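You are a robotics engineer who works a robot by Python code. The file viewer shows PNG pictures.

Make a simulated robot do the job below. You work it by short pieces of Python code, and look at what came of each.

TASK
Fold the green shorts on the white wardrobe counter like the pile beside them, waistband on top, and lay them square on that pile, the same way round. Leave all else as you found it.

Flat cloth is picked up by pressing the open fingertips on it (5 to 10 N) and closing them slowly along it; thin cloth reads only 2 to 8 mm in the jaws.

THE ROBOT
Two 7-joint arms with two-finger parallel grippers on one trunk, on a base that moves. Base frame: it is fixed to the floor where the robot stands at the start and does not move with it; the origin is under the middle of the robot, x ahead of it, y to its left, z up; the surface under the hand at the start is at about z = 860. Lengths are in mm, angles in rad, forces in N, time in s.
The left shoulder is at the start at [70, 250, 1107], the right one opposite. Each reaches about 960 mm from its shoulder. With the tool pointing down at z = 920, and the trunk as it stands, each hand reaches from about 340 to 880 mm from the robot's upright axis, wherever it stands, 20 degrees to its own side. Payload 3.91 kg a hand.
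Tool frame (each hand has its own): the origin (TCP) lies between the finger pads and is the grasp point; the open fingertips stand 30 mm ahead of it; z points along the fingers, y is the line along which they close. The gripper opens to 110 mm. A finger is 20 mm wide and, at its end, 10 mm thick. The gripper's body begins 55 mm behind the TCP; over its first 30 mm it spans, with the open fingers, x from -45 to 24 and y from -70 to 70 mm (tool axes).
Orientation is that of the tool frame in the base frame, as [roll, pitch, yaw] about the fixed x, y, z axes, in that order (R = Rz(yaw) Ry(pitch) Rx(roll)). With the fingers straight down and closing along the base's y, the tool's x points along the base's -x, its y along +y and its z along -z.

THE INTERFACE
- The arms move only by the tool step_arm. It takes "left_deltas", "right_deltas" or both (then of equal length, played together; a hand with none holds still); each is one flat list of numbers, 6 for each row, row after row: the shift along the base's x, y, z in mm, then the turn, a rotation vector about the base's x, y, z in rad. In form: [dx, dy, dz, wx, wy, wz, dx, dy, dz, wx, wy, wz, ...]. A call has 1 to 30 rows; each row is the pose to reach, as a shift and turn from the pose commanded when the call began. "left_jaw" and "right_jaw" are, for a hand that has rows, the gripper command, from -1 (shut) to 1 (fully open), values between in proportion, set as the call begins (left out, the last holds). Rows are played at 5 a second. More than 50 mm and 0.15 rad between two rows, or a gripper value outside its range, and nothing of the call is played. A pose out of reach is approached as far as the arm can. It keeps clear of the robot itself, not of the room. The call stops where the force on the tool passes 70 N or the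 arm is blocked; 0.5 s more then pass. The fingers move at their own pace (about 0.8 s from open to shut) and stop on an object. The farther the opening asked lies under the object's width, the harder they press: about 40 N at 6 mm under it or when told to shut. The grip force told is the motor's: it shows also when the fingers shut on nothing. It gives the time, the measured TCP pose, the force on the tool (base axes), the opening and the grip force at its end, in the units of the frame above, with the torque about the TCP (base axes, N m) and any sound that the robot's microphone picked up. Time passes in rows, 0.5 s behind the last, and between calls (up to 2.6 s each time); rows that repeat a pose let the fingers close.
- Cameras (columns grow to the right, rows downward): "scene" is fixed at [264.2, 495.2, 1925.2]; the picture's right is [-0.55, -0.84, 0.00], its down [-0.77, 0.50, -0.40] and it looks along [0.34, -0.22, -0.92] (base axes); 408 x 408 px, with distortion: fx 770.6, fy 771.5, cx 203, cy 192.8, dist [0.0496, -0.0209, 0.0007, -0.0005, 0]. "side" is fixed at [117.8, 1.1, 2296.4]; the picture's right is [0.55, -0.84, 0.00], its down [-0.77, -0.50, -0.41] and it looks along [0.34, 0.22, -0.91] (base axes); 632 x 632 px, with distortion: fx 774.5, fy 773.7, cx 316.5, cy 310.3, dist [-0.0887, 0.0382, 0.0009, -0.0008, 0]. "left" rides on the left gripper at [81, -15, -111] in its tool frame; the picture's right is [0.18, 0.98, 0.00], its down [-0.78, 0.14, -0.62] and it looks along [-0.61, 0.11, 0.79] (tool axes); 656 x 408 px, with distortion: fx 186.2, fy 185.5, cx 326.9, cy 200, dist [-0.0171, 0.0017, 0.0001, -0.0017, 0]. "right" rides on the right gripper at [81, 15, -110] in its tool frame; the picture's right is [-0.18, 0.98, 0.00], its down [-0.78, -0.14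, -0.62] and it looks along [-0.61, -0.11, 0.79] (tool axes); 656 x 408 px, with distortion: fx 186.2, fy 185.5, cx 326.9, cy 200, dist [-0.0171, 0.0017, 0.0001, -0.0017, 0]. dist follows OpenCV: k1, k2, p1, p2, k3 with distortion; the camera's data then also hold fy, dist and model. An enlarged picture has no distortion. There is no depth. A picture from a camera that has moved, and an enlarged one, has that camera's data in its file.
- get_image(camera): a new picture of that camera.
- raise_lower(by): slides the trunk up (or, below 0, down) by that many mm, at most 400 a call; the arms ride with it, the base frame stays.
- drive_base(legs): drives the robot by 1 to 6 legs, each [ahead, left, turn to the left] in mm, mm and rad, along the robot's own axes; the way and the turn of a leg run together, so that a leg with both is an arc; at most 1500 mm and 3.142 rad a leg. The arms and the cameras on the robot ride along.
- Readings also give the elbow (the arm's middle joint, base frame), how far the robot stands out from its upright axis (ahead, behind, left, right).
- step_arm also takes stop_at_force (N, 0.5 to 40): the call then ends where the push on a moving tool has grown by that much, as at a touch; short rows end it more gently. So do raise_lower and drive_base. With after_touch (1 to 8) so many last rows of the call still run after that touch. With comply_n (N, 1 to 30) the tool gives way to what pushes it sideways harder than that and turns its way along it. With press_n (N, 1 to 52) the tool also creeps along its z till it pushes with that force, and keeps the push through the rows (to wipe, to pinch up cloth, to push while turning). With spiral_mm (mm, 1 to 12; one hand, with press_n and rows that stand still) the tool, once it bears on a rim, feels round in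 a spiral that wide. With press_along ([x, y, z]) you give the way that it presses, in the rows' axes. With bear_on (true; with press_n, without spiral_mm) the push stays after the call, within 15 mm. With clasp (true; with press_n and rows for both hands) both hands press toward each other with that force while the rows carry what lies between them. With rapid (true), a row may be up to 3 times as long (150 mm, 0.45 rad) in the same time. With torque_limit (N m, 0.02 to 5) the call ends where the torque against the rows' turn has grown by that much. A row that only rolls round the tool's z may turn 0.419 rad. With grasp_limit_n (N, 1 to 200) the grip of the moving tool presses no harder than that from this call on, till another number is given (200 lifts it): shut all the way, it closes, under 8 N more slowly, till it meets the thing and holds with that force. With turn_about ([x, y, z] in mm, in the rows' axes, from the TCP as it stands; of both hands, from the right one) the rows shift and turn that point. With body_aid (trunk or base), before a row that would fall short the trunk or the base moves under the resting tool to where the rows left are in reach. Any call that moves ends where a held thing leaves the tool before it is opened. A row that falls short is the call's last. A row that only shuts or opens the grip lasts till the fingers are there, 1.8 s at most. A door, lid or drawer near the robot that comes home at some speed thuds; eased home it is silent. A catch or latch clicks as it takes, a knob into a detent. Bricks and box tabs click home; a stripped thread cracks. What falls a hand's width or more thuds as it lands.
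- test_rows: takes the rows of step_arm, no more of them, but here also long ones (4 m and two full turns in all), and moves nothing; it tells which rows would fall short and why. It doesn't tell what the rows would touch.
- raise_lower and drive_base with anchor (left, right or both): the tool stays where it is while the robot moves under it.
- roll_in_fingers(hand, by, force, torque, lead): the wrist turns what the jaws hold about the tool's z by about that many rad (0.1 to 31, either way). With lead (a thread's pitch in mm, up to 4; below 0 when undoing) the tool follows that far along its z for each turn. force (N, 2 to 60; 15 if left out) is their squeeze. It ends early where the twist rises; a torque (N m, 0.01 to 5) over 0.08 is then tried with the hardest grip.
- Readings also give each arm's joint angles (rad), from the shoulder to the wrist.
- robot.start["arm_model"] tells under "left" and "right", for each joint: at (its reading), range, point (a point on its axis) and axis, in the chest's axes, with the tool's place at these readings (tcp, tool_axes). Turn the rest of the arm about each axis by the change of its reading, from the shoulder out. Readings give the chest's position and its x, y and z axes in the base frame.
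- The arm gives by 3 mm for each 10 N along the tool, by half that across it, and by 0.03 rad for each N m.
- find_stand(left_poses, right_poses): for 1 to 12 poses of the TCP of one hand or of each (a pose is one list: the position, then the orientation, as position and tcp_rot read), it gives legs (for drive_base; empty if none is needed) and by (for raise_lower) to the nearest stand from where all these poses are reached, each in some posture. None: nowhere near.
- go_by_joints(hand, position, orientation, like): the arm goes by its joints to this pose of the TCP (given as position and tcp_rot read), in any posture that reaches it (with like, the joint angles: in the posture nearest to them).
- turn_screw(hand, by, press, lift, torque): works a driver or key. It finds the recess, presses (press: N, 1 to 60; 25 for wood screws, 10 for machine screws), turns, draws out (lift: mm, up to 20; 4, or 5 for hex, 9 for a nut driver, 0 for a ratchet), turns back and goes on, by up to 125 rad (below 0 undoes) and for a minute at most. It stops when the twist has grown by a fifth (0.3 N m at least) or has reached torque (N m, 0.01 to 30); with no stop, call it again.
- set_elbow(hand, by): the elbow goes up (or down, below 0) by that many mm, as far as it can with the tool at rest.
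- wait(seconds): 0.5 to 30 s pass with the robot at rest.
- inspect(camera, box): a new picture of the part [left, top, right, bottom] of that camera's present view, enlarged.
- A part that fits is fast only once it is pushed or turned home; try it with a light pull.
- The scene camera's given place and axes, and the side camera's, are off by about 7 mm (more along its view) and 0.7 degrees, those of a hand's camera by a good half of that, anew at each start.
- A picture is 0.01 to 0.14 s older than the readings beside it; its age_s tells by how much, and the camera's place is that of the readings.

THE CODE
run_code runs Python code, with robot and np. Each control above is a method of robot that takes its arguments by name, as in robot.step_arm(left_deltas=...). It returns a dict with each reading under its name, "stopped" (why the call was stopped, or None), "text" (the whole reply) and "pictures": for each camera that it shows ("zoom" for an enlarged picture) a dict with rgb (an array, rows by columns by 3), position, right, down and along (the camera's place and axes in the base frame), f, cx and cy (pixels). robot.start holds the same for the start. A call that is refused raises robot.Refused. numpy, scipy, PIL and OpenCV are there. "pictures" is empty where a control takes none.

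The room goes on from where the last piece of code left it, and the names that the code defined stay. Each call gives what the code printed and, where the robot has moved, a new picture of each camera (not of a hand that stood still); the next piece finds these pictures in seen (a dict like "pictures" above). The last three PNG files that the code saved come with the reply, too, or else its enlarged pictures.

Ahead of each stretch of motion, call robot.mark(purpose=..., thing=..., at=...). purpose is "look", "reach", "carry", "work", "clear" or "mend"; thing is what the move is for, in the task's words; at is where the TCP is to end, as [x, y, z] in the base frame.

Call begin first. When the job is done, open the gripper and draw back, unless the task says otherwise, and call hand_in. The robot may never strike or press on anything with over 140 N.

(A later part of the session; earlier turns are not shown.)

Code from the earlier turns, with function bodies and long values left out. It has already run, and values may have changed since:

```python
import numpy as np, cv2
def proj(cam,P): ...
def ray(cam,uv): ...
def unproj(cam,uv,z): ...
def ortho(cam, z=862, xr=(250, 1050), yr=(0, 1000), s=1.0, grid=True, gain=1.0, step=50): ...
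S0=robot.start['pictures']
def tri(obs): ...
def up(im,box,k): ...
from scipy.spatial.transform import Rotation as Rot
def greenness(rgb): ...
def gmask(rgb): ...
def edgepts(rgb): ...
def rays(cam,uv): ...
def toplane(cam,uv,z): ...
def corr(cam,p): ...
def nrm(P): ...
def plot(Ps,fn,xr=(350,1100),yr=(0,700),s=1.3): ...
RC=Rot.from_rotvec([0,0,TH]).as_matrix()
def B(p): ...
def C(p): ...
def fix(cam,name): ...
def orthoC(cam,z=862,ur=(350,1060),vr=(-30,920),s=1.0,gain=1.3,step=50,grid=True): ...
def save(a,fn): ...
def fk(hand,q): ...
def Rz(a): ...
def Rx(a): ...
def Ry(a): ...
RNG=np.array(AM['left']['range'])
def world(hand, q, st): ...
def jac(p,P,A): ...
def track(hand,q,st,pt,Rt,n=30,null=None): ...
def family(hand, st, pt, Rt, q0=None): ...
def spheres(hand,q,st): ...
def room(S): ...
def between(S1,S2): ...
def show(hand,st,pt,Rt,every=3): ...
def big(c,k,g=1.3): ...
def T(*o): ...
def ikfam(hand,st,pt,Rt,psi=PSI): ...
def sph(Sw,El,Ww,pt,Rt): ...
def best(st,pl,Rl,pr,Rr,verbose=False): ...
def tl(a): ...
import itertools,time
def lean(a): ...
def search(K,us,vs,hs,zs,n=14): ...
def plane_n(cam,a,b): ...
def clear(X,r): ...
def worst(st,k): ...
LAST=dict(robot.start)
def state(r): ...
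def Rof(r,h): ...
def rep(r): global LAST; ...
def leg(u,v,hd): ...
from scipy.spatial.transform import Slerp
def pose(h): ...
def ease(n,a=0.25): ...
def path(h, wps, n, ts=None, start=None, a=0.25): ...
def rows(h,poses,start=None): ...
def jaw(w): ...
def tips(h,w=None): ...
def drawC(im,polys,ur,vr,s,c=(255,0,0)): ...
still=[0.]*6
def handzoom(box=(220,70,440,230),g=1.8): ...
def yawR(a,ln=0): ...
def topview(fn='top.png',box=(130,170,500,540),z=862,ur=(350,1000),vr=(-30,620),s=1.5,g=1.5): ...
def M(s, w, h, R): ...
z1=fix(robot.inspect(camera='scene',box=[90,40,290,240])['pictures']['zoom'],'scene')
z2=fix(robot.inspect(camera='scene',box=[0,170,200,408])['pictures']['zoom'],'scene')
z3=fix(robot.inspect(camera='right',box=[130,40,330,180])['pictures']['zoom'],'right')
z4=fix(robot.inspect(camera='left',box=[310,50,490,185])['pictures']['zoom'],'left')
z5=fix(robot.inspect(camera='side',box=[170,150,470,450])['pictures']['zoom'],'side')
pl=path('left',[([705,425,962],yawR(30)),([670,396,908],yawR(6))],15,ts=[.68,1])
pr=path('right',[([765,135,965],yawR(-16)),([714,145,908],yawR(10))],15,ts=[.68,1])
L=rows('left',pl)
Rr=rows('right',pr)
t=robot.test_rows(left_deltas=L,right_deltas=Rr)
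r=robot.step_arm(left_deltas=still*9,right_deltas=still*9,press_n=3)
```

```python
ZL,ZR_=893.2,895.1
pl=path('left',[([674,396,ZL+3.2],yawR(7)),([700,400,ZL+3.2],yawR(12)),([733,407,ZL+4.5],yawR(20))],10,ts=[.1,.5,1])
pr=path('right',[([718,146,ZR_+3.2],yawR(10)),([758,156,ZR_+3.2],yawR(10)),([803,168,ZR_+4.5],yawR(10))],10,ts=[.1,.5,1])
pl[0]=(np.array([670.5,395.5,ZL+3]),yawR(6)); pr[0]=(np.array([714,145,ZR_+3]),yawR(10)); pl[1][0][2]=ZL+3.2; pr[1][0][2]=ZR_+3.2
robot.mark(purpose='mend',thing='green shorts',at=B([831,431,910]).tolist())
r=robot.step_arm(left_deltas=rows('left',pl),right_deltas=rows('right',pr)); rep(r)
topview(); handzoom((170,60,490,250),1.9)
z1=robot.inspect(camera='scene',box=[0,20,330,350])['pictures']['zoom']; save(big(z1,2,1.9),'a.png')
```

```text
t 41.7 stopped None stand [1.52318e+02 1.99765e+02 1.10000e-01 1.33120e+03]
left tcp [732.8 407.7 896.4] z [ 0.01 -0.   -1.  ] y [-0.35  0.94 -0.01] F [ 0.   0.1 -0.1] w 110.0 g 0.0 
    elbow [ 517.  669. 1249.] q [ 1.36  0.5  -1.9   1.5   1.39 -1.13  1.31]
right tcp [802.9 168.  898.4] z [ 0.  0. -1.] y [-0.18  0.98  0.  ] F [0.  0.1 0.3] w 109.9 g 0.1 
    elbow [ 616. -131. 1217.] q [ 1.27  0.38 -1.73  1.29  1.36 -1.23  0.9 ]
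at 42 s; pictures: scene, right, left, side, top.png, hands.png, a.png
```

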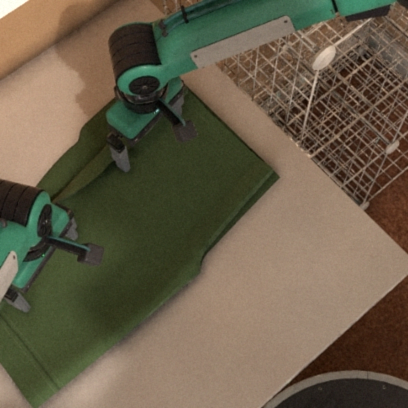

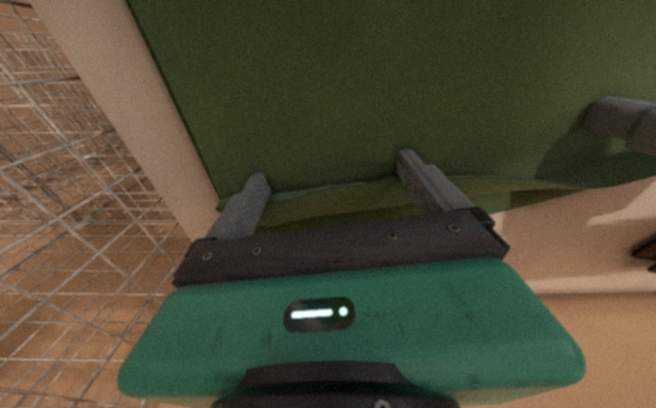

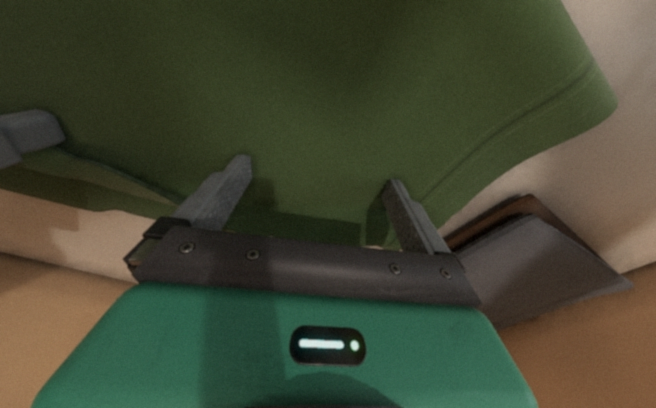

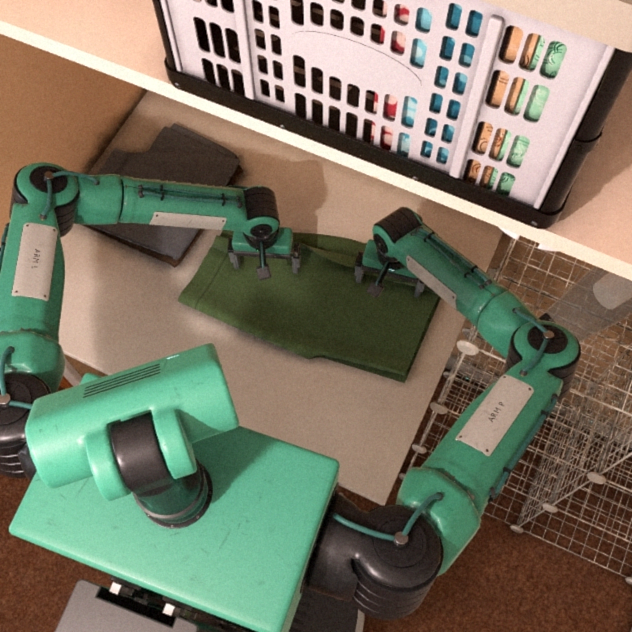

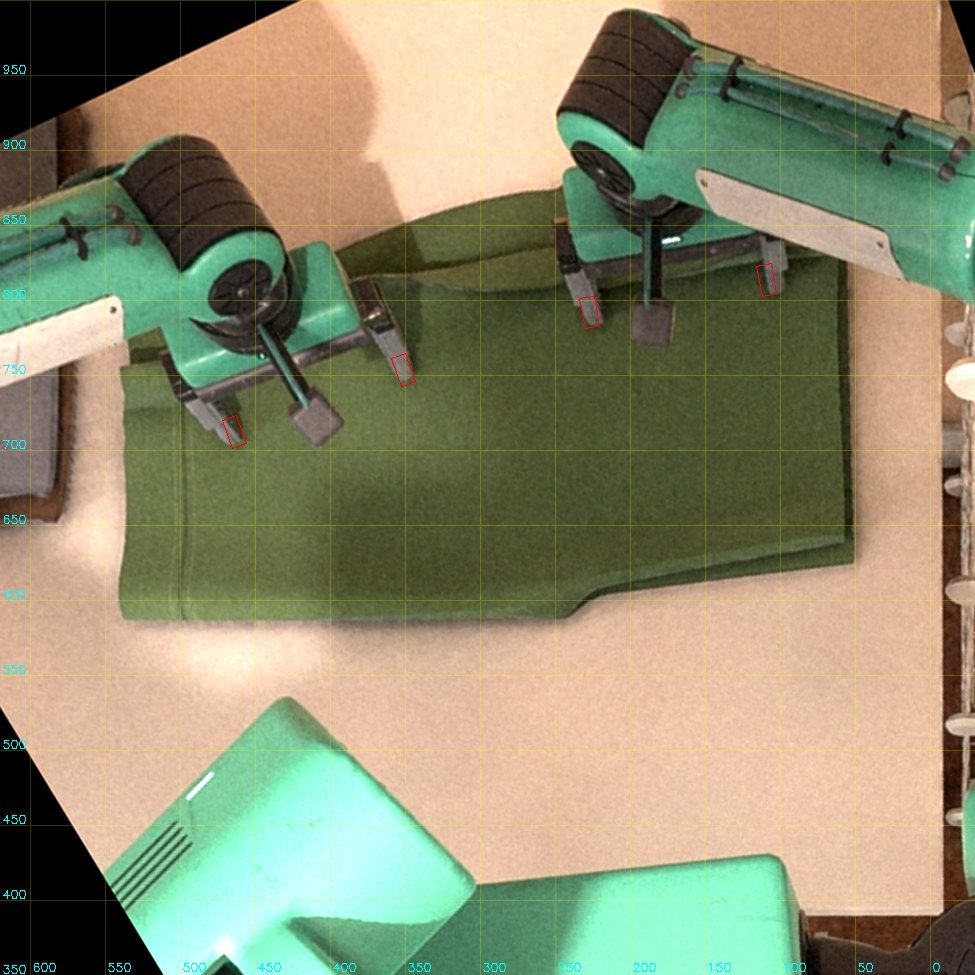

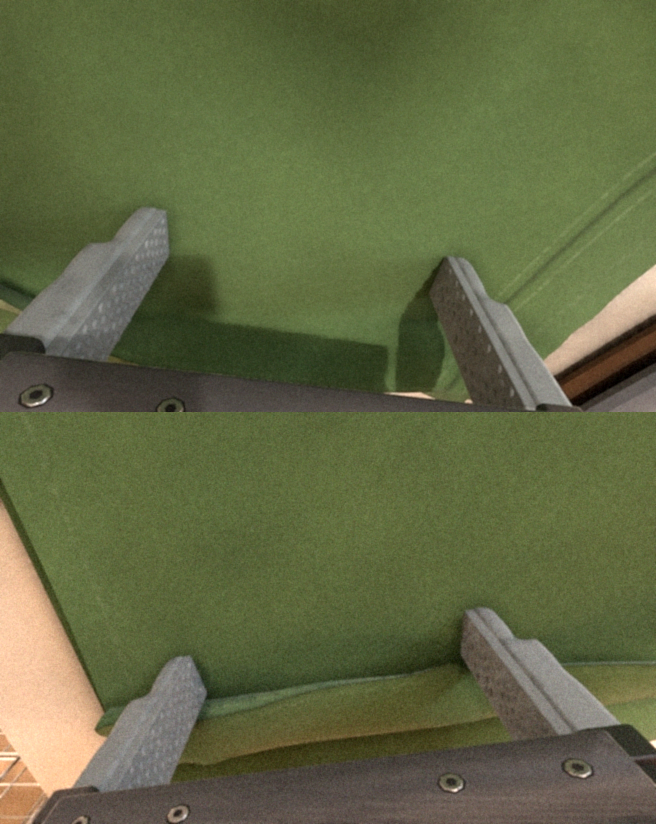

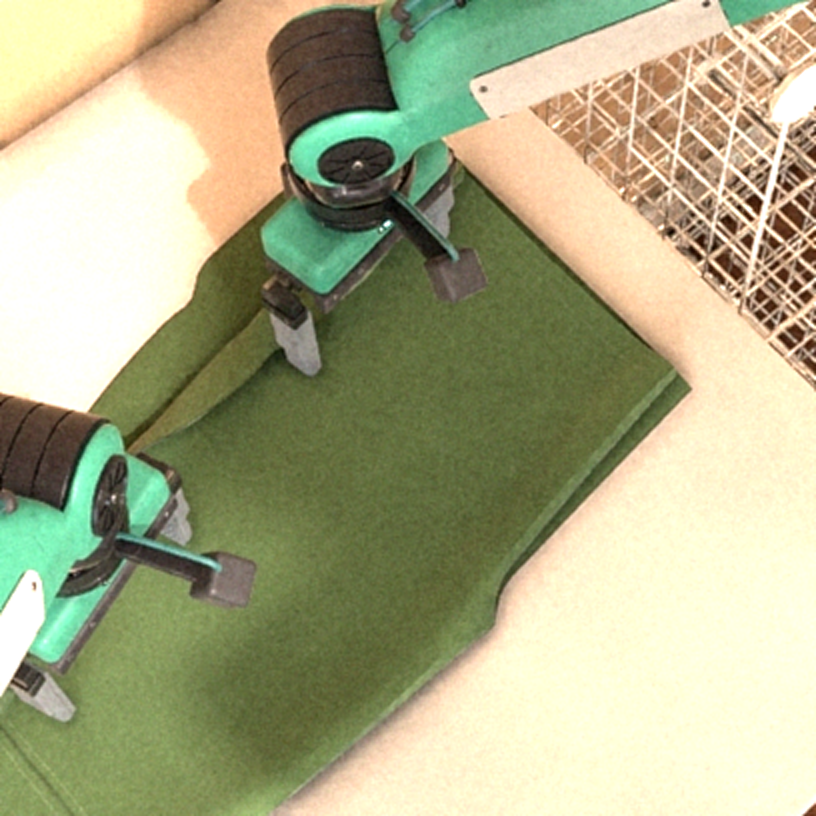

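```python
pl=path('left',[([772,416,ZL+14],yawR(22)),([805,424,ZL+16],yawR(22)),([835,430,ZL+40],yawR(18))],10,ts=[.36,.66,1])
pr=path('right',[([843,178,ZR_+15],yawR(10)),([880,187,ZR_+16],yawR(10)),([908,194,ZR_+38],yawR(8,4))],10,ts=[.36,.68,1])
L=rows('left',pl); Rr=rows('right',pr)
t=robot.test_rows(left_deltas=L,right_deltas=Rr); print(t['text'])
if t['text'].startswith('every'):
    r=robot.step_arm(left_deltas=L,right_deltas=Rr); rep(r)
topview(); handzoom((130,0,530,240),1.9)
z1=robot.inspect(camera='scene',box=[0,20,330,350])['pictures']['zoom']; save(big(z1,2,1.9),'a.png')
```

```text
every row is in reach
t 44.5 stopped None stand [1.53274e+02 2.00147e+02 1.10000e-01 1.33160e+03]
left tcp [835.7 430.3 933.7] z [-0.01  0.   -1.  ] y [-0.31  0.95  0.01] F [-0.1 -0.1 -0.1] w 110.0 g 0.0 
    elbow [ 544.  624. 1257.] q [ 1.38  0.38 -1.81  1.12  1.54 -1.22  0.97]
right tcp [909.5 194.5 932.8] z [ 0.07 -0.   -1.  ] y [-0.14  0.99 -0.01] F [0.  0.1 0.1] w 109.9 g 0.0 
    elbow [ 631.  -47. 1230.] q [ 1.32  0.17 -1.68  0.84  1.42 -1.25  0.68]
at 45 s; pictures: scene, right, left, side, top.png, hands.png, a.png
```

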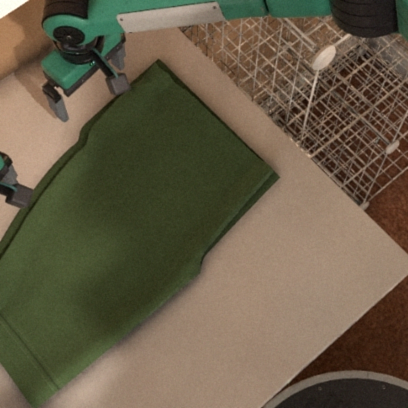

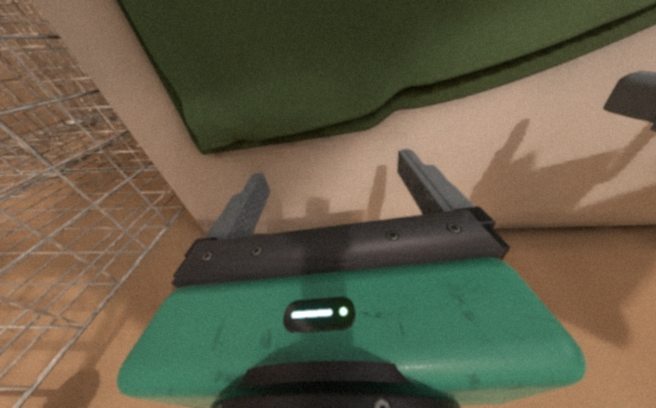

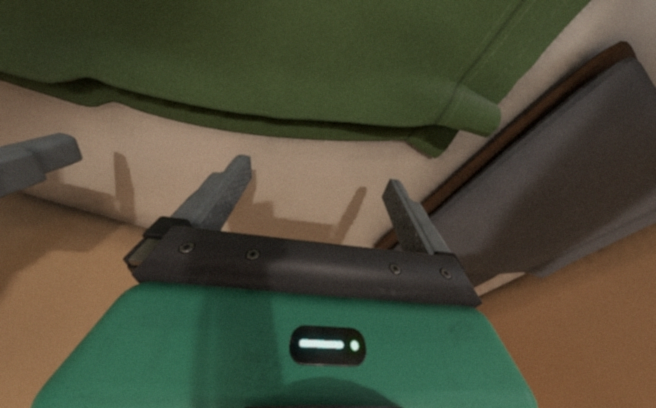

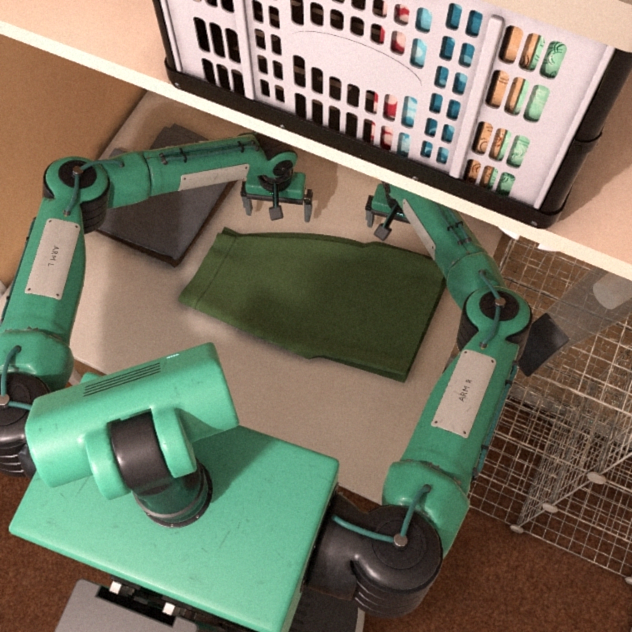

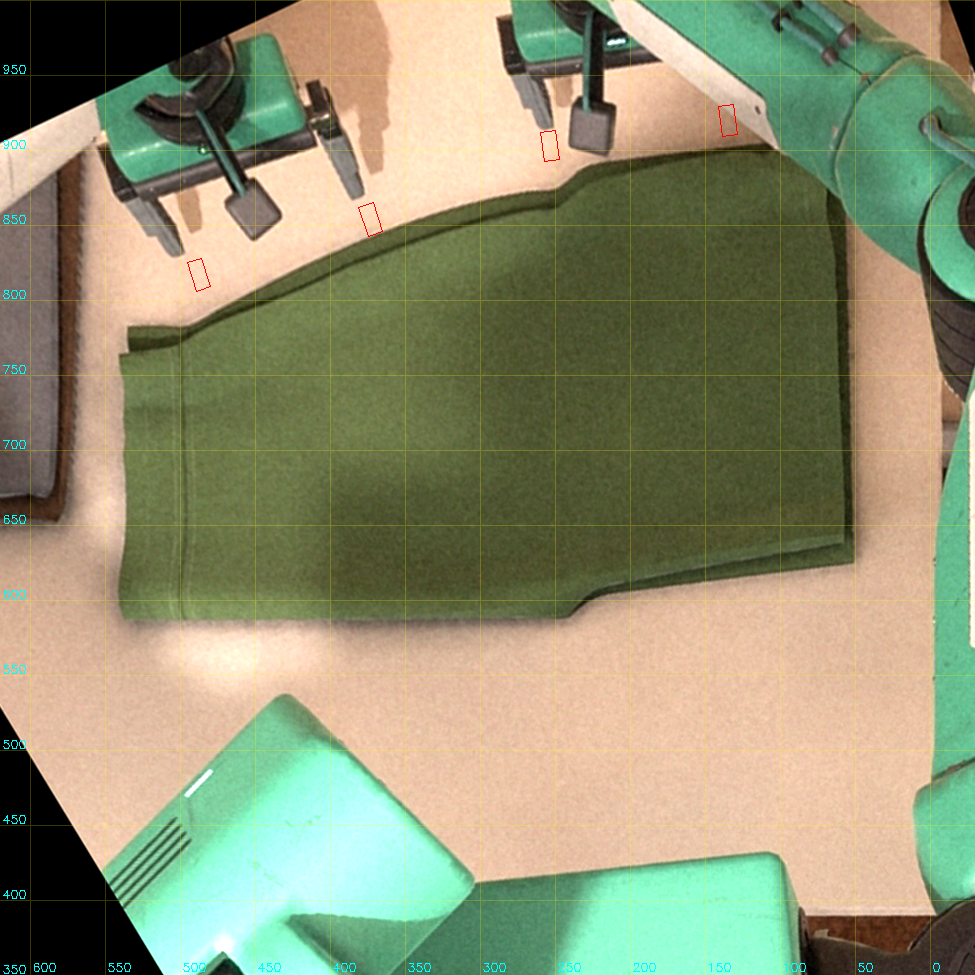

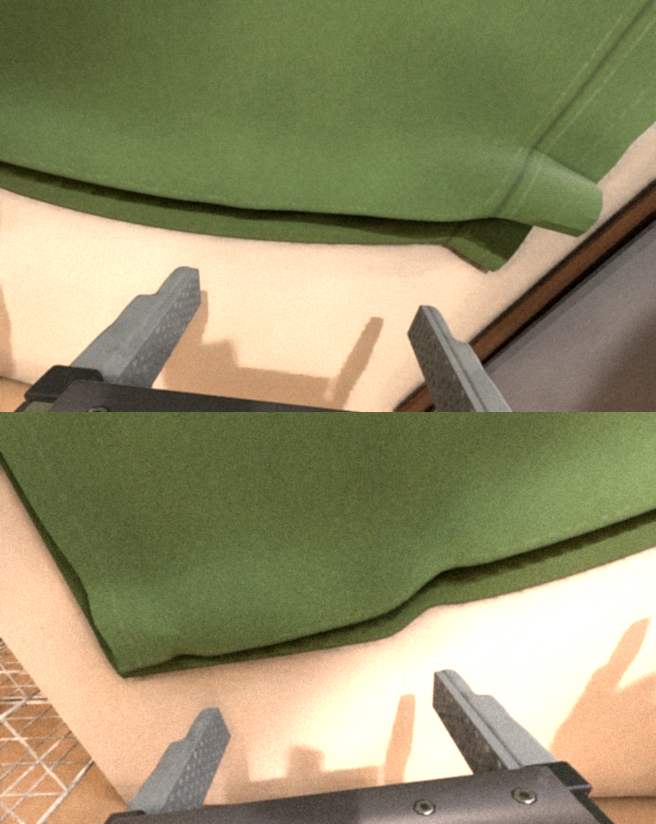

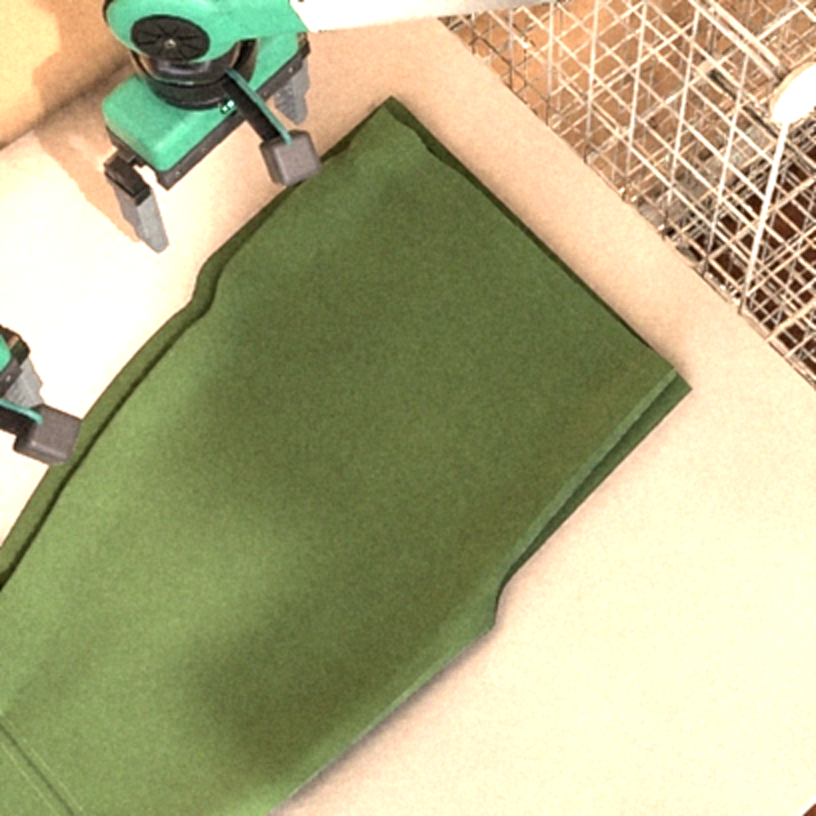

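```python
def simulate(hand,q,st,poses):
    Q=[];e=0
    for p,R in poses:
        q,ee=track(hand,q,st,np.asarray(p,float),R); Q.append(q); e=max(e,ee)
    return Q,e
def seg(a,b,n):
    S=Slerp([0,1],Rot.from_matrix([a[1],b[1]])); return [(np.array(a[0])+(np.array(b[0])-np.array(a[0]))*t,S(t).as_matrix()) for t in np.arange(1,n+1)/n]
sx=(0,0,0,1330)
for h,qa,qb in[('left',[1.56,.67,-2.0,2.12,1.33,-1.21,1.26],[1.39,.78,-1.95,1.76,1.32,-1.11,2.39]),('left',[1.44,.98,-1.94,2.11,1.25,-1.21,2.56],[1.37,.55,-1.87,1.24,1.79,-1.52,2.17]),('right',[1.28,.82,-1.6,2.49,1.25,-1.58,3.],[1.23,.27,-1.54,.72,1.65,-1.68,2.07]),('right',[1.36,.36,-1.58,.94,1.46,-1.39,2.13],[1.28,.52,-1.78,1.65,1.27,-1.25,1.14]),('left',[1.38,.55,-1.97,1.7,1.32,-1.11,1.24],[1.38,.38,-1.81,1.12,1.54,-1.22,.97])]:
    A=world(h,qa,sx);Bb=world(h,qb,sx); Q,e=simulate(h,qa,sx,seg(A[:2],Bb[:2],20))
    print(h,np.round(Q[-1],2),qb,np.round(world(h,Q[-1],sx)[2][3]),np.round(Bb[2][3]))
```

```text
left [ 1.37  0.79 -1.92  1.76  1.31 -1.13  2.39] [1.39, 0.78, -1.95, 1.76, 1.32, -1.11, 2.39] [ 355.  518. 1266.] [ 358.  516. 1272.]
left [ 1.37  0.55 -1.87  1.24  1.79 -1.52  2.17] [1.37, 0.55, -1.87, 1.24, 1.79, -1.52, 2.17] [ 409.  441. 1257.] [ 409.  441. 1257.]
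right [ 1.24  0.27 -1.56  0.72  1.67 -1.67  2.07] [1.23, 0.27, -1.54, 0.72, 1.65, -1.68, 2.07] [ 436. -339. 1203.] [ 435. -339. 1201.]
right [ 1.28  0.52 -1.78  1.65  1.27 -1.25  1.14] [1.28, 0.52, -1.78, 1.65, 1.27, -1.25, 1.14] [ 408. -434. 1226.] [ 407. -434. 1225.]
left [ 1.4   0.38 -1.85  1.12  1.57 -1.2   0.97] [1.38, 0.38, -1.81, 1.12, 1.54, -1.22, 0.97] [ 439.  377. 1263.] [ 437.  378. 1256.]
at 45 s; pictures: none, as the robot has not moved
```

```python
def handcam(h,p,R):
    c=dict(S0[h]); Rs=Rot.from_euler('xyz',robot.start[h+'_tcp_rot']).as_matrix(); Mx=RC@R@Rs.T
    c['position']=B(p)+Mx@(S0[h]['position']-np.array(robot.start[h+'_position']))
    for k in('right','down','along'): c[k]=Mx@S0[h][k]
    return fix(c,h)
c=handcam('right',[395.3,66.4,1052.7],yawR(-70))
for z in(200,250,300,350): print(z,'disc',[round(np.hypot(*(C(unproj(c,p,z))[:2]-[51.4,189]))) for p in[(175,62),(215,99),(255,108),(293,95)]],'column',[np.round(C(unproj(c,p,z))[:2]-[51.4,189]) for p in[(222,52),(216,2)]])
def Sx(hand,q,st):
    p,R,P,A=world(hand,q,st); X,r=sph(P[1],P[3][None],P[5],p,R); return X,r
def check(st,ql,qr):
    Xl,r=Sx('left',ql,st); Xr,_=Sx('right',qr,st)
    c=np.minimum(clear(Xl,r),clear(Xr,r))[0]
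    D=(np.linalg.norm(Xl[0][:,None]-Xr[0][None],axis=-1)-r[:,None]-r[None]).min()
    jm=[np.minimum(q-RNG[:,0],RNG[:,1]-q) for q in(ql,qr)]
    return np.r_[c,D,100*jm[0].min(),100*min(jm[1].min(),qr[3]-.25)]
def run(st,ql,qr,PL,PR,sts=None):
    o=[];e=0
    for i,(a,b) in enumerate(zip(PL,PR)):
        s=st if sts is None else sts[i]
        ql,e1=track('left',ql,s,np.asarray(a[0],float),a[1]); qr,e2=track('right',qr,s,np.asarray(b[0],float),b[1]); e=max(e,e1,e2); o.append(check(s,ql,qr))
    return ql,qr,np.min(o,0),e
st=state(LAST); ql,qr=np.array(LAST['left_joint angles']),np.array(LAST['right_joint angles'])
PA=([626,256,895],yawR(1)),([842,259,895],yawR(1))
ql,qr,c,e=run(st,ql,qr,seg(pose('left'),PA[0],8),seg(pose('right'),PA[1],8)); print('wall ctr rack obj between jl jr'); print(np.round(c),round(e),np.round(ql,2),np.round(qr,2))
PB=([640,420,1185],tl(20)),([856,423,1185],tl(20))
qlB,qrB,c,e=run(st,ql,qr,seg(PA[0],PB[0],8),seg(PA[1],PB[1],8)); print(np.round(c),round(e),np.round(qlB,2),np.round(qrB,2),np.round(world('left',qlB,st)[2][3]))
def TL(a,ln=0): return lean(ln)@tl(a)
PD=([693,815,1175],TL(45)),([909,815,1175],TL(45)); PE=([693,590,935],TL(35)),([909,590,935],TL(35))
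res=[]
for s2 in itertools.product((150,190,230),(260,300,340,380),np.radians((20,27,34,41)),(1331,1400)):
    n=5; sts=[tuple(np.array(st)+(np.array(s2)-np.array(st))*t) for t in np.arange(1,n+1)/n]
    a,b,c1,e1=run(st,qlB,qrB,[PB[0]]*n,[PB[1]]*n,sts)
    if e1>5: continue
    a,b,c2,e2=run(s2,a,b,seg(PB[0],PD[0],5),seg(PB[1],PD[1],5))
    if e2>5: continue
    a,b,c3,e3=run(s2,a,b,seg(PD[0],PE[0],5),seg(PD[1],PE[1],5))
    if e3>5: continue
    print(np.round(np.r_[s2[:2],np.degrees(s2[2]),s2[3]]),np.round(c1),np.round(c2),np.round(c3))
```

```text
200 disc [352, 334, 299, 285] column [array([-106., -103.]), array([-104.,   44.])]
250 disc [320, 311, 287, 283] column [array([ -84., -100.]), array([-82.,  39.])]
300 disc [289, 288, 276, 282] column [array([-62., -97.]), array([-59.,  35.])]
350 disc [258, 267, 266, 281] column [array([-39., -94.]), array([-37.,  30.])]
wall ctr rack obj between jl jr
[189. 172.  78.  62.  28.  62.  49.] 0 [ 1.33  0.28 -1.94  1.7   1.26 -1.18  1.44] [ 1.25  0.09 -1.7   0.89  1.41 -1.25  0.94]
[127. 205.  92.  75.  62.  29.  29.] 0 [ 1.86  0.58 -1.83  1.97  1.65 -1.71  1.23] [ 1.55 -0.11 -1.41  0.76  1.63 -1.38  0.96] [ 500.  692. 1428.]
[ 150.  300.   41. 1331.] [133. 371. 193. 155.  62.   4.  56.] [ 52. 345. 208. 192.  62.  14.  23.] [ 65. 173. 169. 210.  62.   5.  49.]
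[ 150.  340.   34. 1331.] [129. 370. 192. 159.  62.   9.  54.] [ -1. 344. 207. 195.  62.  20.  16.] [ 15. 173. 169. 215.  62.  14.  44.]
[ 150.  340.   34. 1400.] [129. 385. 207. 180.  62.   7.  54.] [  4. 379. 244. 224.  61.  18.   6.] [ 23. 178. 207. 248.  62.   9.  35.]
[ 150.  380.   27. 1331.] [125. 369. 189. 166.  62.  13.  52.] [-47. 343. 204. 202.  54.  25.   5.] [-28. 172. 177. 227.  62.  21.  38.]
[ 190.  260.   41. 1331.] [132. 371. 192. 145.  62.  18.  55.] [ 52. 345. 205. 186.  62.  28.  21.] [ 63. 173. 153. 192.  62.  20.  49.]
[ 190.  260.   41. 1400.] [132. 386. 206. 169.  62.  16.  55.] [ 56. 381. 245. 212.  62.  26.  12.] [ 69. 179. 190. 223.  62.  15.  41.]
[ 190.  300.   34. 1331.] [128. 371. 192. 147.  62.  22.  53.] [ -1. 344. 204. 186.  62.  29.  17.] [ 12. 172. 156. 196.  62.  28.  47.]
[ 190.  300.   34. 1400.] [129. 386. 206. 173.  62.  20.  53.] [  4. 378. 243. 212.  62.  32.   7.] [ 20. 178. 192. 228.  62.  23.  38.]
[ 190.  300.   41. 1331.] [130. 371. 192. 147.  62.   9.  57.] [ 25. 340. 206. 186.  62.  20.  51.] [ 38. 174. 156. 200.  62.  13.  70.]
[ 190.  300.   41. 1400.] [131. 385. 205. 169.  62.   8.  57.] [ 29. 375. 249. 215.  62.  18.  47.] [ 45. 179. 192. 229.  62.   8.  63.]
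[ 190.  340.   27. 1331.] [122. 369. 192. 152.  62.  26.  51.] [-48. 343. 204. 190.  62.  25.  11.] [-31. 172. 161. 205.  62.  34.  43.]
[ 190.  340.   27. 1400.] [124. 386. 207. 177.  62.  24.  51.] [-41. 377. 241. 215.  60.  33.  -3.] [-22. 177. 195. 236.  62.  31.  34.]
[ 190.  340.   34. 1331.] [127. 370. 192. 150.  62.  13.  55.] [-25. 339. 205. 187.  62.  25.  49.] [ -9. 173. 157. 202.  62.  21.  67.]
[ 190.  340.   34. 1400.] [127. 385. 206. 173.  62.  12.  55.] [-19. 374. 245. 215.  62.  23.  44.] [ -1. 178. 194. 229.  62.  16.  60.]
[ 190.  380.   20. 1331.] [110. 368. 189. 159.  62.  28.  49.] [-89. 342. 203. 195.  55.  22.   1.] [-68. 171. 167. 217.  62.  28.  34.]
[ 190.  380.   27. 1331.] [118. 369. 191. 156.  62.  17.  53.] [-68. 338. 205. 191.  62.  24.  45.] [-49. 172. 162. 206.  62.  27.  59.]
[ 190.  380.   27. 1400.] [121. 385. 206. 178.  62.  15.  53.] [-62. 373. 242. 218.  62.  28.  40.] [-40. 177. 195. 235.  62.  23.  56.]
[ 190.  380.   34. 1331.] [124. 370. 192. 154.  62.   4.  57.] [-46. 333. 207. 190.  62.  17.  69.] [-28. 174. 162. 205.  62.  13.  80.]
[ 190.  380.   34. 1400.] [125. 384. 205. 175.  61.   3.  57.] [-42. 368. 249. 220.  62.  15.  65.] [-21. 179. 199. 232.  62.   8.  77.]
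[ 230.  260.   34. 1331.] [127. 371. 192. 140.  62.  30.  52.] [  5. 345. 203. 183.  62.  29.  11.] [ 15. 172. 143. 182.  62.  41.  45.]
[ 230.  260.   34. 1400.] [128. 386. 206. 166.  62.  32.  52.] [  9. 379. 240. 206.  62.  36.  -4.] [ 22. 178. 180. 212.  62.  37.  36.]
[ 230.  260.   41. 1331.] [129. 371. 193. 141.  62.  23.  56.] [ 30. 342. 204. 184.  62.  31.  48.] [ 39. 174. 144. 189.  62.  27.  69.]
[ 230.  260.   41. 1400.] [130. 385. 205. 164.  62.  21.  56.] [ 33. 376. 245. 209.  62.  32.  44.] [ 46. 179. 180. 218.  62.  23.  62.]
[ 230.  300.   27. 1331.] [116. 371. 192. 143.  63.  30.  50.] [-43. 343. 202. 184.  62.  26.   8.] [-30. 171. 146. 186.  62.  34.  38.]
[ 230.  300.   34. 1331.] [125. 371. 192. 141.  62.  26.  54.] [-21. 340. 202. 183.  62.  28.  47.] [ -9. 173. 143. 189.  62.  34.  61.]
[ 230.  300.   34. 1400.] [126. 385. 205. 166.  62.  24.  54.] [-16. 375. 241. 207.  62.  35.  43.] [ -1. 178. 179. 218.  62.  30.  58.]
[ 230.  300.   41. 1331.] [128. 371. 192. 143.  62.  14.  54.] [  3. 335. 205. 184.  62.  26.  68.] [ 15. 174. 148. 199.  62.  20.  83.]
[ 230.  300.   41. 1400.] [128. 385. 204. 164.  62.  12.  54.] [  7. 370. 248. 211.  62.  24.  67.] [ 22. 180. 185. 225.  62.  16.  80.]
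[ 230.  340.   20. 1331.] [106. 369. 191. 147.  62.  30.  48.] [-86. 342. 202. 186.  62.  22.   3.] [-69. 171. 154. 196.  62.  27.  28.]
[ 230.  340.   27. 1331.] [112. 370. 192. 145.  62.  29.  52.] [-67. 338. 202. 184.  62.  24.  38.] [-50. 172. 146. 192.  62.  31.  52.]
[ 230.  340.   27. 1400.] [115. 385. 206. 170.  62.  27.  52.] [-60. 372. 239. 208.  62.  32.  36.] [-40. 177. 182. 220.  62.  36.  49.]
[ 230.  340.   34. 1331.] [121. 371. 192. 144.  62.  17.  56.] [-45. 333. 203. 184.  62.  26.  61.] [-30. 173. 146. 197.  62.  26.  73.]
[ 230.  340.   34. 1400.] [123. 385. 205. 167.  62.  15.  56.] [-39. 367. 244. 210.  62.  27.  60.] [-21. 179. 182. 221.  62.  22.  71.]
[ 230.  340.   41. 1331.] [126. 371. 192. 145.  62.   5.  49.] [-22. 332. 207. 185.  62.  18.  61.] [ -7. 176. 155. 205.  62.  12.  94.]
[ 230.  340.   41. 1400.] [126. 384. 204. 165.  62.   3.  49.] [-17. 369. 253. 215.  62.  15.  61.] [  0. 181. 192. 231.  62.   8.  92.]
[ 230.  380.   20. 1331.] [104. 368. 192. 150.  62.  29.  50.] [-107.  337.  202.  187.   62.   21.   29.] [-86. 171. 153. 199.  62.  25.  43.]
[ 230.  380.   20. 1400.] [108. 385. 206. 175.  62.  29.  51.] [-97. 370. 237. 210.  62.  29.  27.] [-73. 176. 186. 225.  62.  35.  40.]
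[ 230.  380.   27. 1331.] [109. 369. 192. 147.  62.  19.  54.] [-87. 331. 202. 184.  62.  23.  52.] [-68. 172. 149. 198.  62.  29.  64.]
[ 230.  380.   27. 1400.] [112. 385. 205. 171.  62.  17.  55.] [-79. 365. 241. 210.  62.  31.  51.] [-57. 177. 184. 222.  62.  27.  62.]
[ 230.  380.   34. 1331.] [117. 370. 192. 147.  62.   8.  53.] [-67. 329. 205. 185.  62.  21.  64.] [-49. 174. 152. 200.  62.  18.  84.]
[ 230.  380.   34. 1400.] [119. 384. 204. 168.  62.   6.  53.] [-60. 364. 248. 214.  62.  18.  65.] [-39. 180. 188. 226.  62.  14.  82.]
at 45 s; pictures: none, as the robot has not moved
```

```python
pl=path('left',[([690,310,942],yawR(6)),([623,252,912],yawR(1))],13,ts=[.66,1])
pr=path('right',[([868,235,935],yawR(3,1)),([843,256,912],yawR(1))],13,ts=[.6,1])
ql,qr,c,e=run(state(LAST),np.array(LAST['left_joint angles']),np.array(LAST['right_joint angles']),pl,pr); print(np.round(c),e)
L=rows('left',pl); Rr=rows('right',pr)
t=robot.test_rows(left_deltas=L,right_deltas=Rr); print(t['text'])
if t['text'].startswith('every'):
    robot.mark(purpose='reach',thing='green shorts',at=B([623,252,893]).tolist())
    r=robot.step_arm(left_deltas=L,right_deltas=Rr,left_jaw=jaw(76),right_jaw=jaw(76)); rep(r)
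    ims=[]
    for h in('left','right'):
        z=fix(robot.inspect(camera=h,box=[190,50,470,240])['pictures']['zoom'],h); p,_=pose(h)
        ur=(p[0]-70,p[0]+70); vr=(p[1]-90,p[1]+90)
        ims.append(drawC(orthoC(z,868,ur,vr,3,2.0,10),tips(h),ur,vr,3)[:416,:536])
    save(np.hstack(ims),'o.png'); handzoom((170,40,490,240),2.0)
```

```text
[183. 188.  85.  64.  28.  63.  51.] 0.29114250999118874
every row is in reach
t 47.6 stopped None stand [1.52577e+02 1.99429e+02 1.10000e-01 1.33150e+03]
left tcp [621.9 251.4 911.6] z [ 0.01 -0.   -1.  ] y [-0.02  1.   -0.  ] F [-0.1  0.3  0.2] w 76.0 g 0.0 
    elbow [ 556.  588. 1245.] q [ 1.36  0.28 -1.94  1.75  1.27 -1.19  1.48]
right tcp [842.2 255.6 911.8] z [ 0.    0.01 -1.  ] y [-0.01  1.    0.01] F [0.1 0.1 0.2] w 76.3 g 0.1 
    elbow [ 625.  -32. 1212.] q [ 1.27  0.13 -1.67  0.97  1.39 -1.28  0.98]
at 48 s; pictures: scene, right, left, side, o.png, hands.png
```

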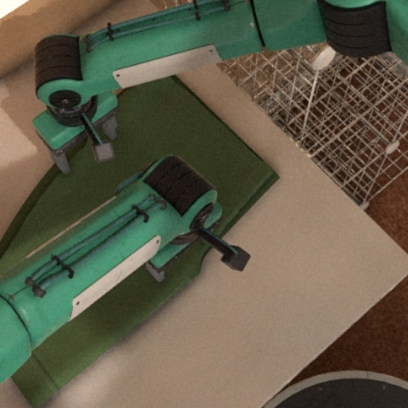

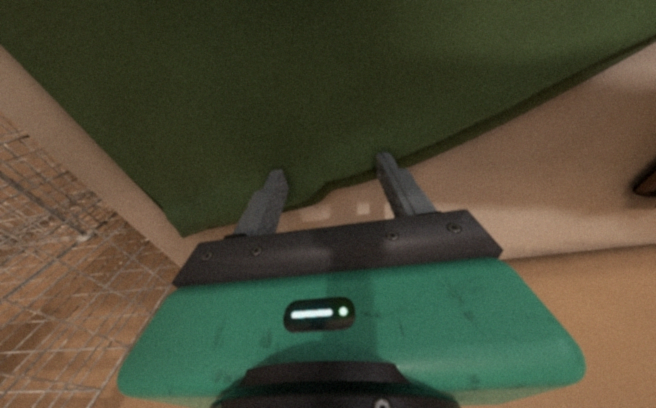

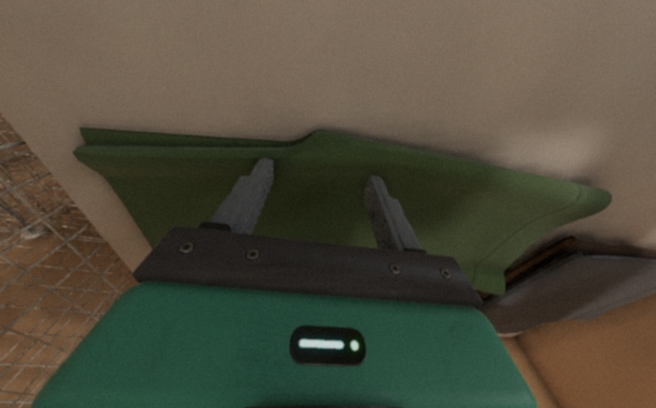

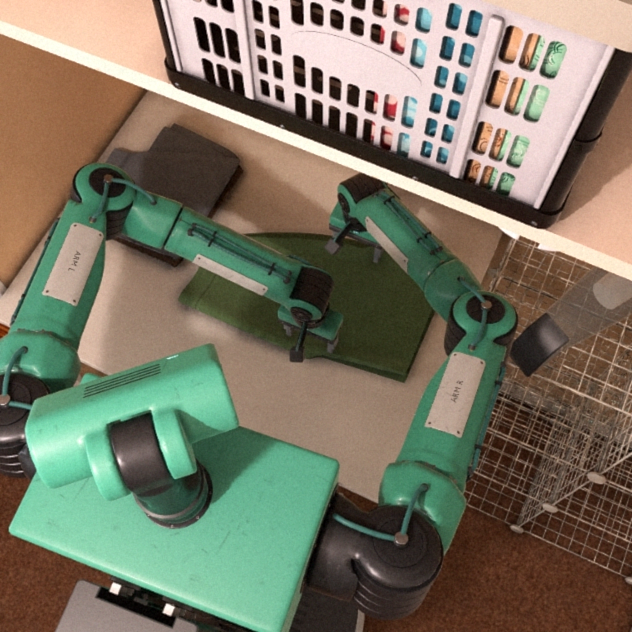

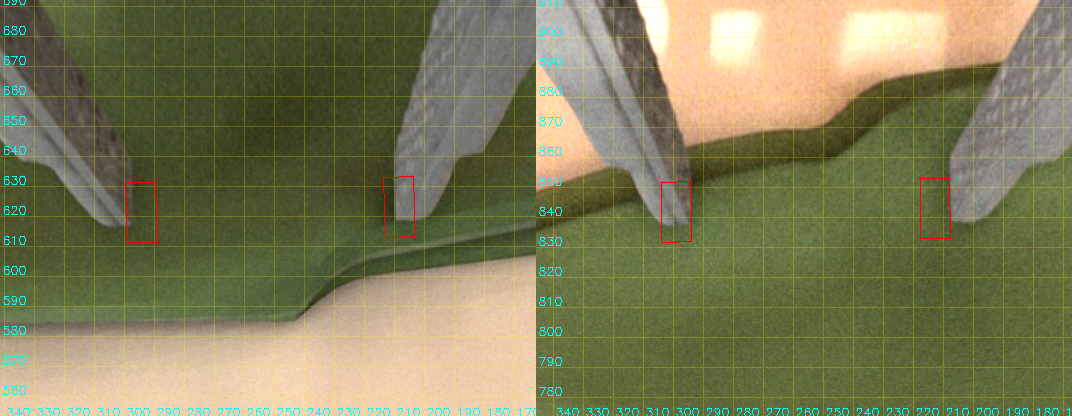

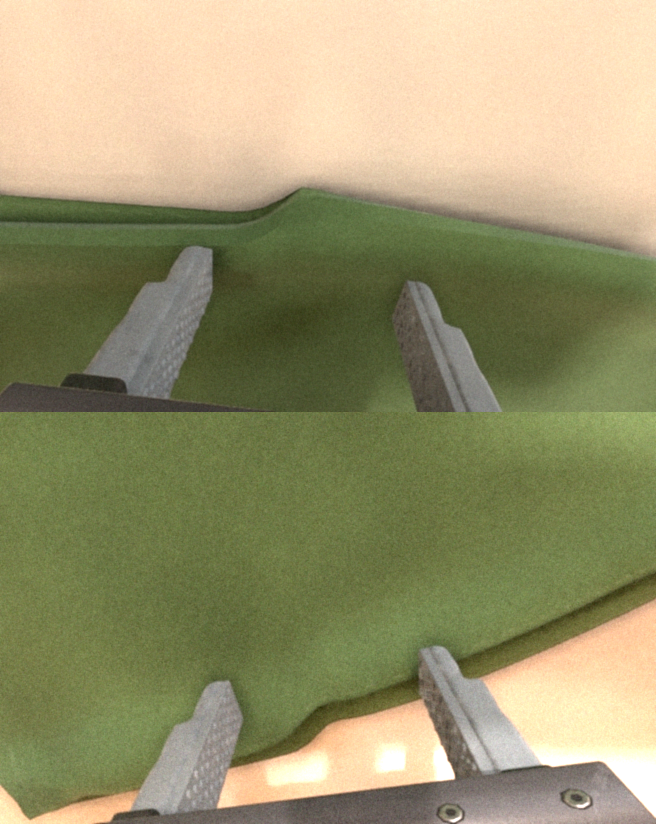

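```python
def sh(d,k=1): return [*map(float,B(np.array(d,float)*k)),0.,0.,0.]
dl=[1,0,-11]; dr=[-4,0,-10]
r=robot.step_arm(left_deltas=sh(dl,.5)+sh(dl)*6,right_deltas=sh(dr,.5)+sh(dr)*6,press_n=8); rep(r)
if min(r['left_wrist_force'][2],r['right_wrist_force'][2])>5:
    r=robot.step_arm(left_deltas=still*9,right_deltas=still*9,press_n=8,left_jaw=-1,right_jaw=-1,grasp_limit_n=30); rep(r)
topview(); handzoom((170,40,490,240),2.0)
```

```text
t 49.2 stopped None stand [1.50779e+02 1.99559e+02 1.10000e-01 1.33180e+03]
left tcp [623.4 250.5 892.3] z [ 0.01 -0.   -1.  ] y [-0.02  1.   -0.  ] F [0.9 0.8 8.1] w 76.0 g 0.0 
    elbow [ 555.  584. 1232.] q [ 1.33  0.27 -1.95  1.71  1.24 -1.18  1.47]
right tcp [838.6 255.3 894. ] z [ 0.01  0.   -1.  ] y [-0.01  1.    0.  ] F [ 0.  -1.2 10. ] w 76.3 g 0.1 
    elbow [ 621.  -27. 1201.] q [ 1.24  0.12 -1.68  0.94  1.38 -1.26  0.97]
t 53.9 stopped None stand [1.50804e+02 1.99757e+02 1.10000e-01 1.33160e+03]
left tcp [623.7 251.6 892.4] z [ 0.01 -0.   -1.  ] y [-0.02  1.   -0.  ] F [0.5 1.2 6.8] w 10.2 g 27.3 
    elbow [ 554.  586. 1231.] q [ 1.33  0.27 -1.95  1.71  1.25 -1.18  1.46]
right tcp [838.5 256.2 895.3] z [ 0.    0.01 -1.  ] y [-0.01  1.    0.01] F [-1.1 -0.2  8.6] w 9.5 g 25.6 
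    elbow [ 622.  -27. 1200.] q [ 1.24  0.12 -1.67  0.94  1.37 -1.26  0.96]
at 54 s; pictures: scene, right, left, side, top.png, hands.png
```

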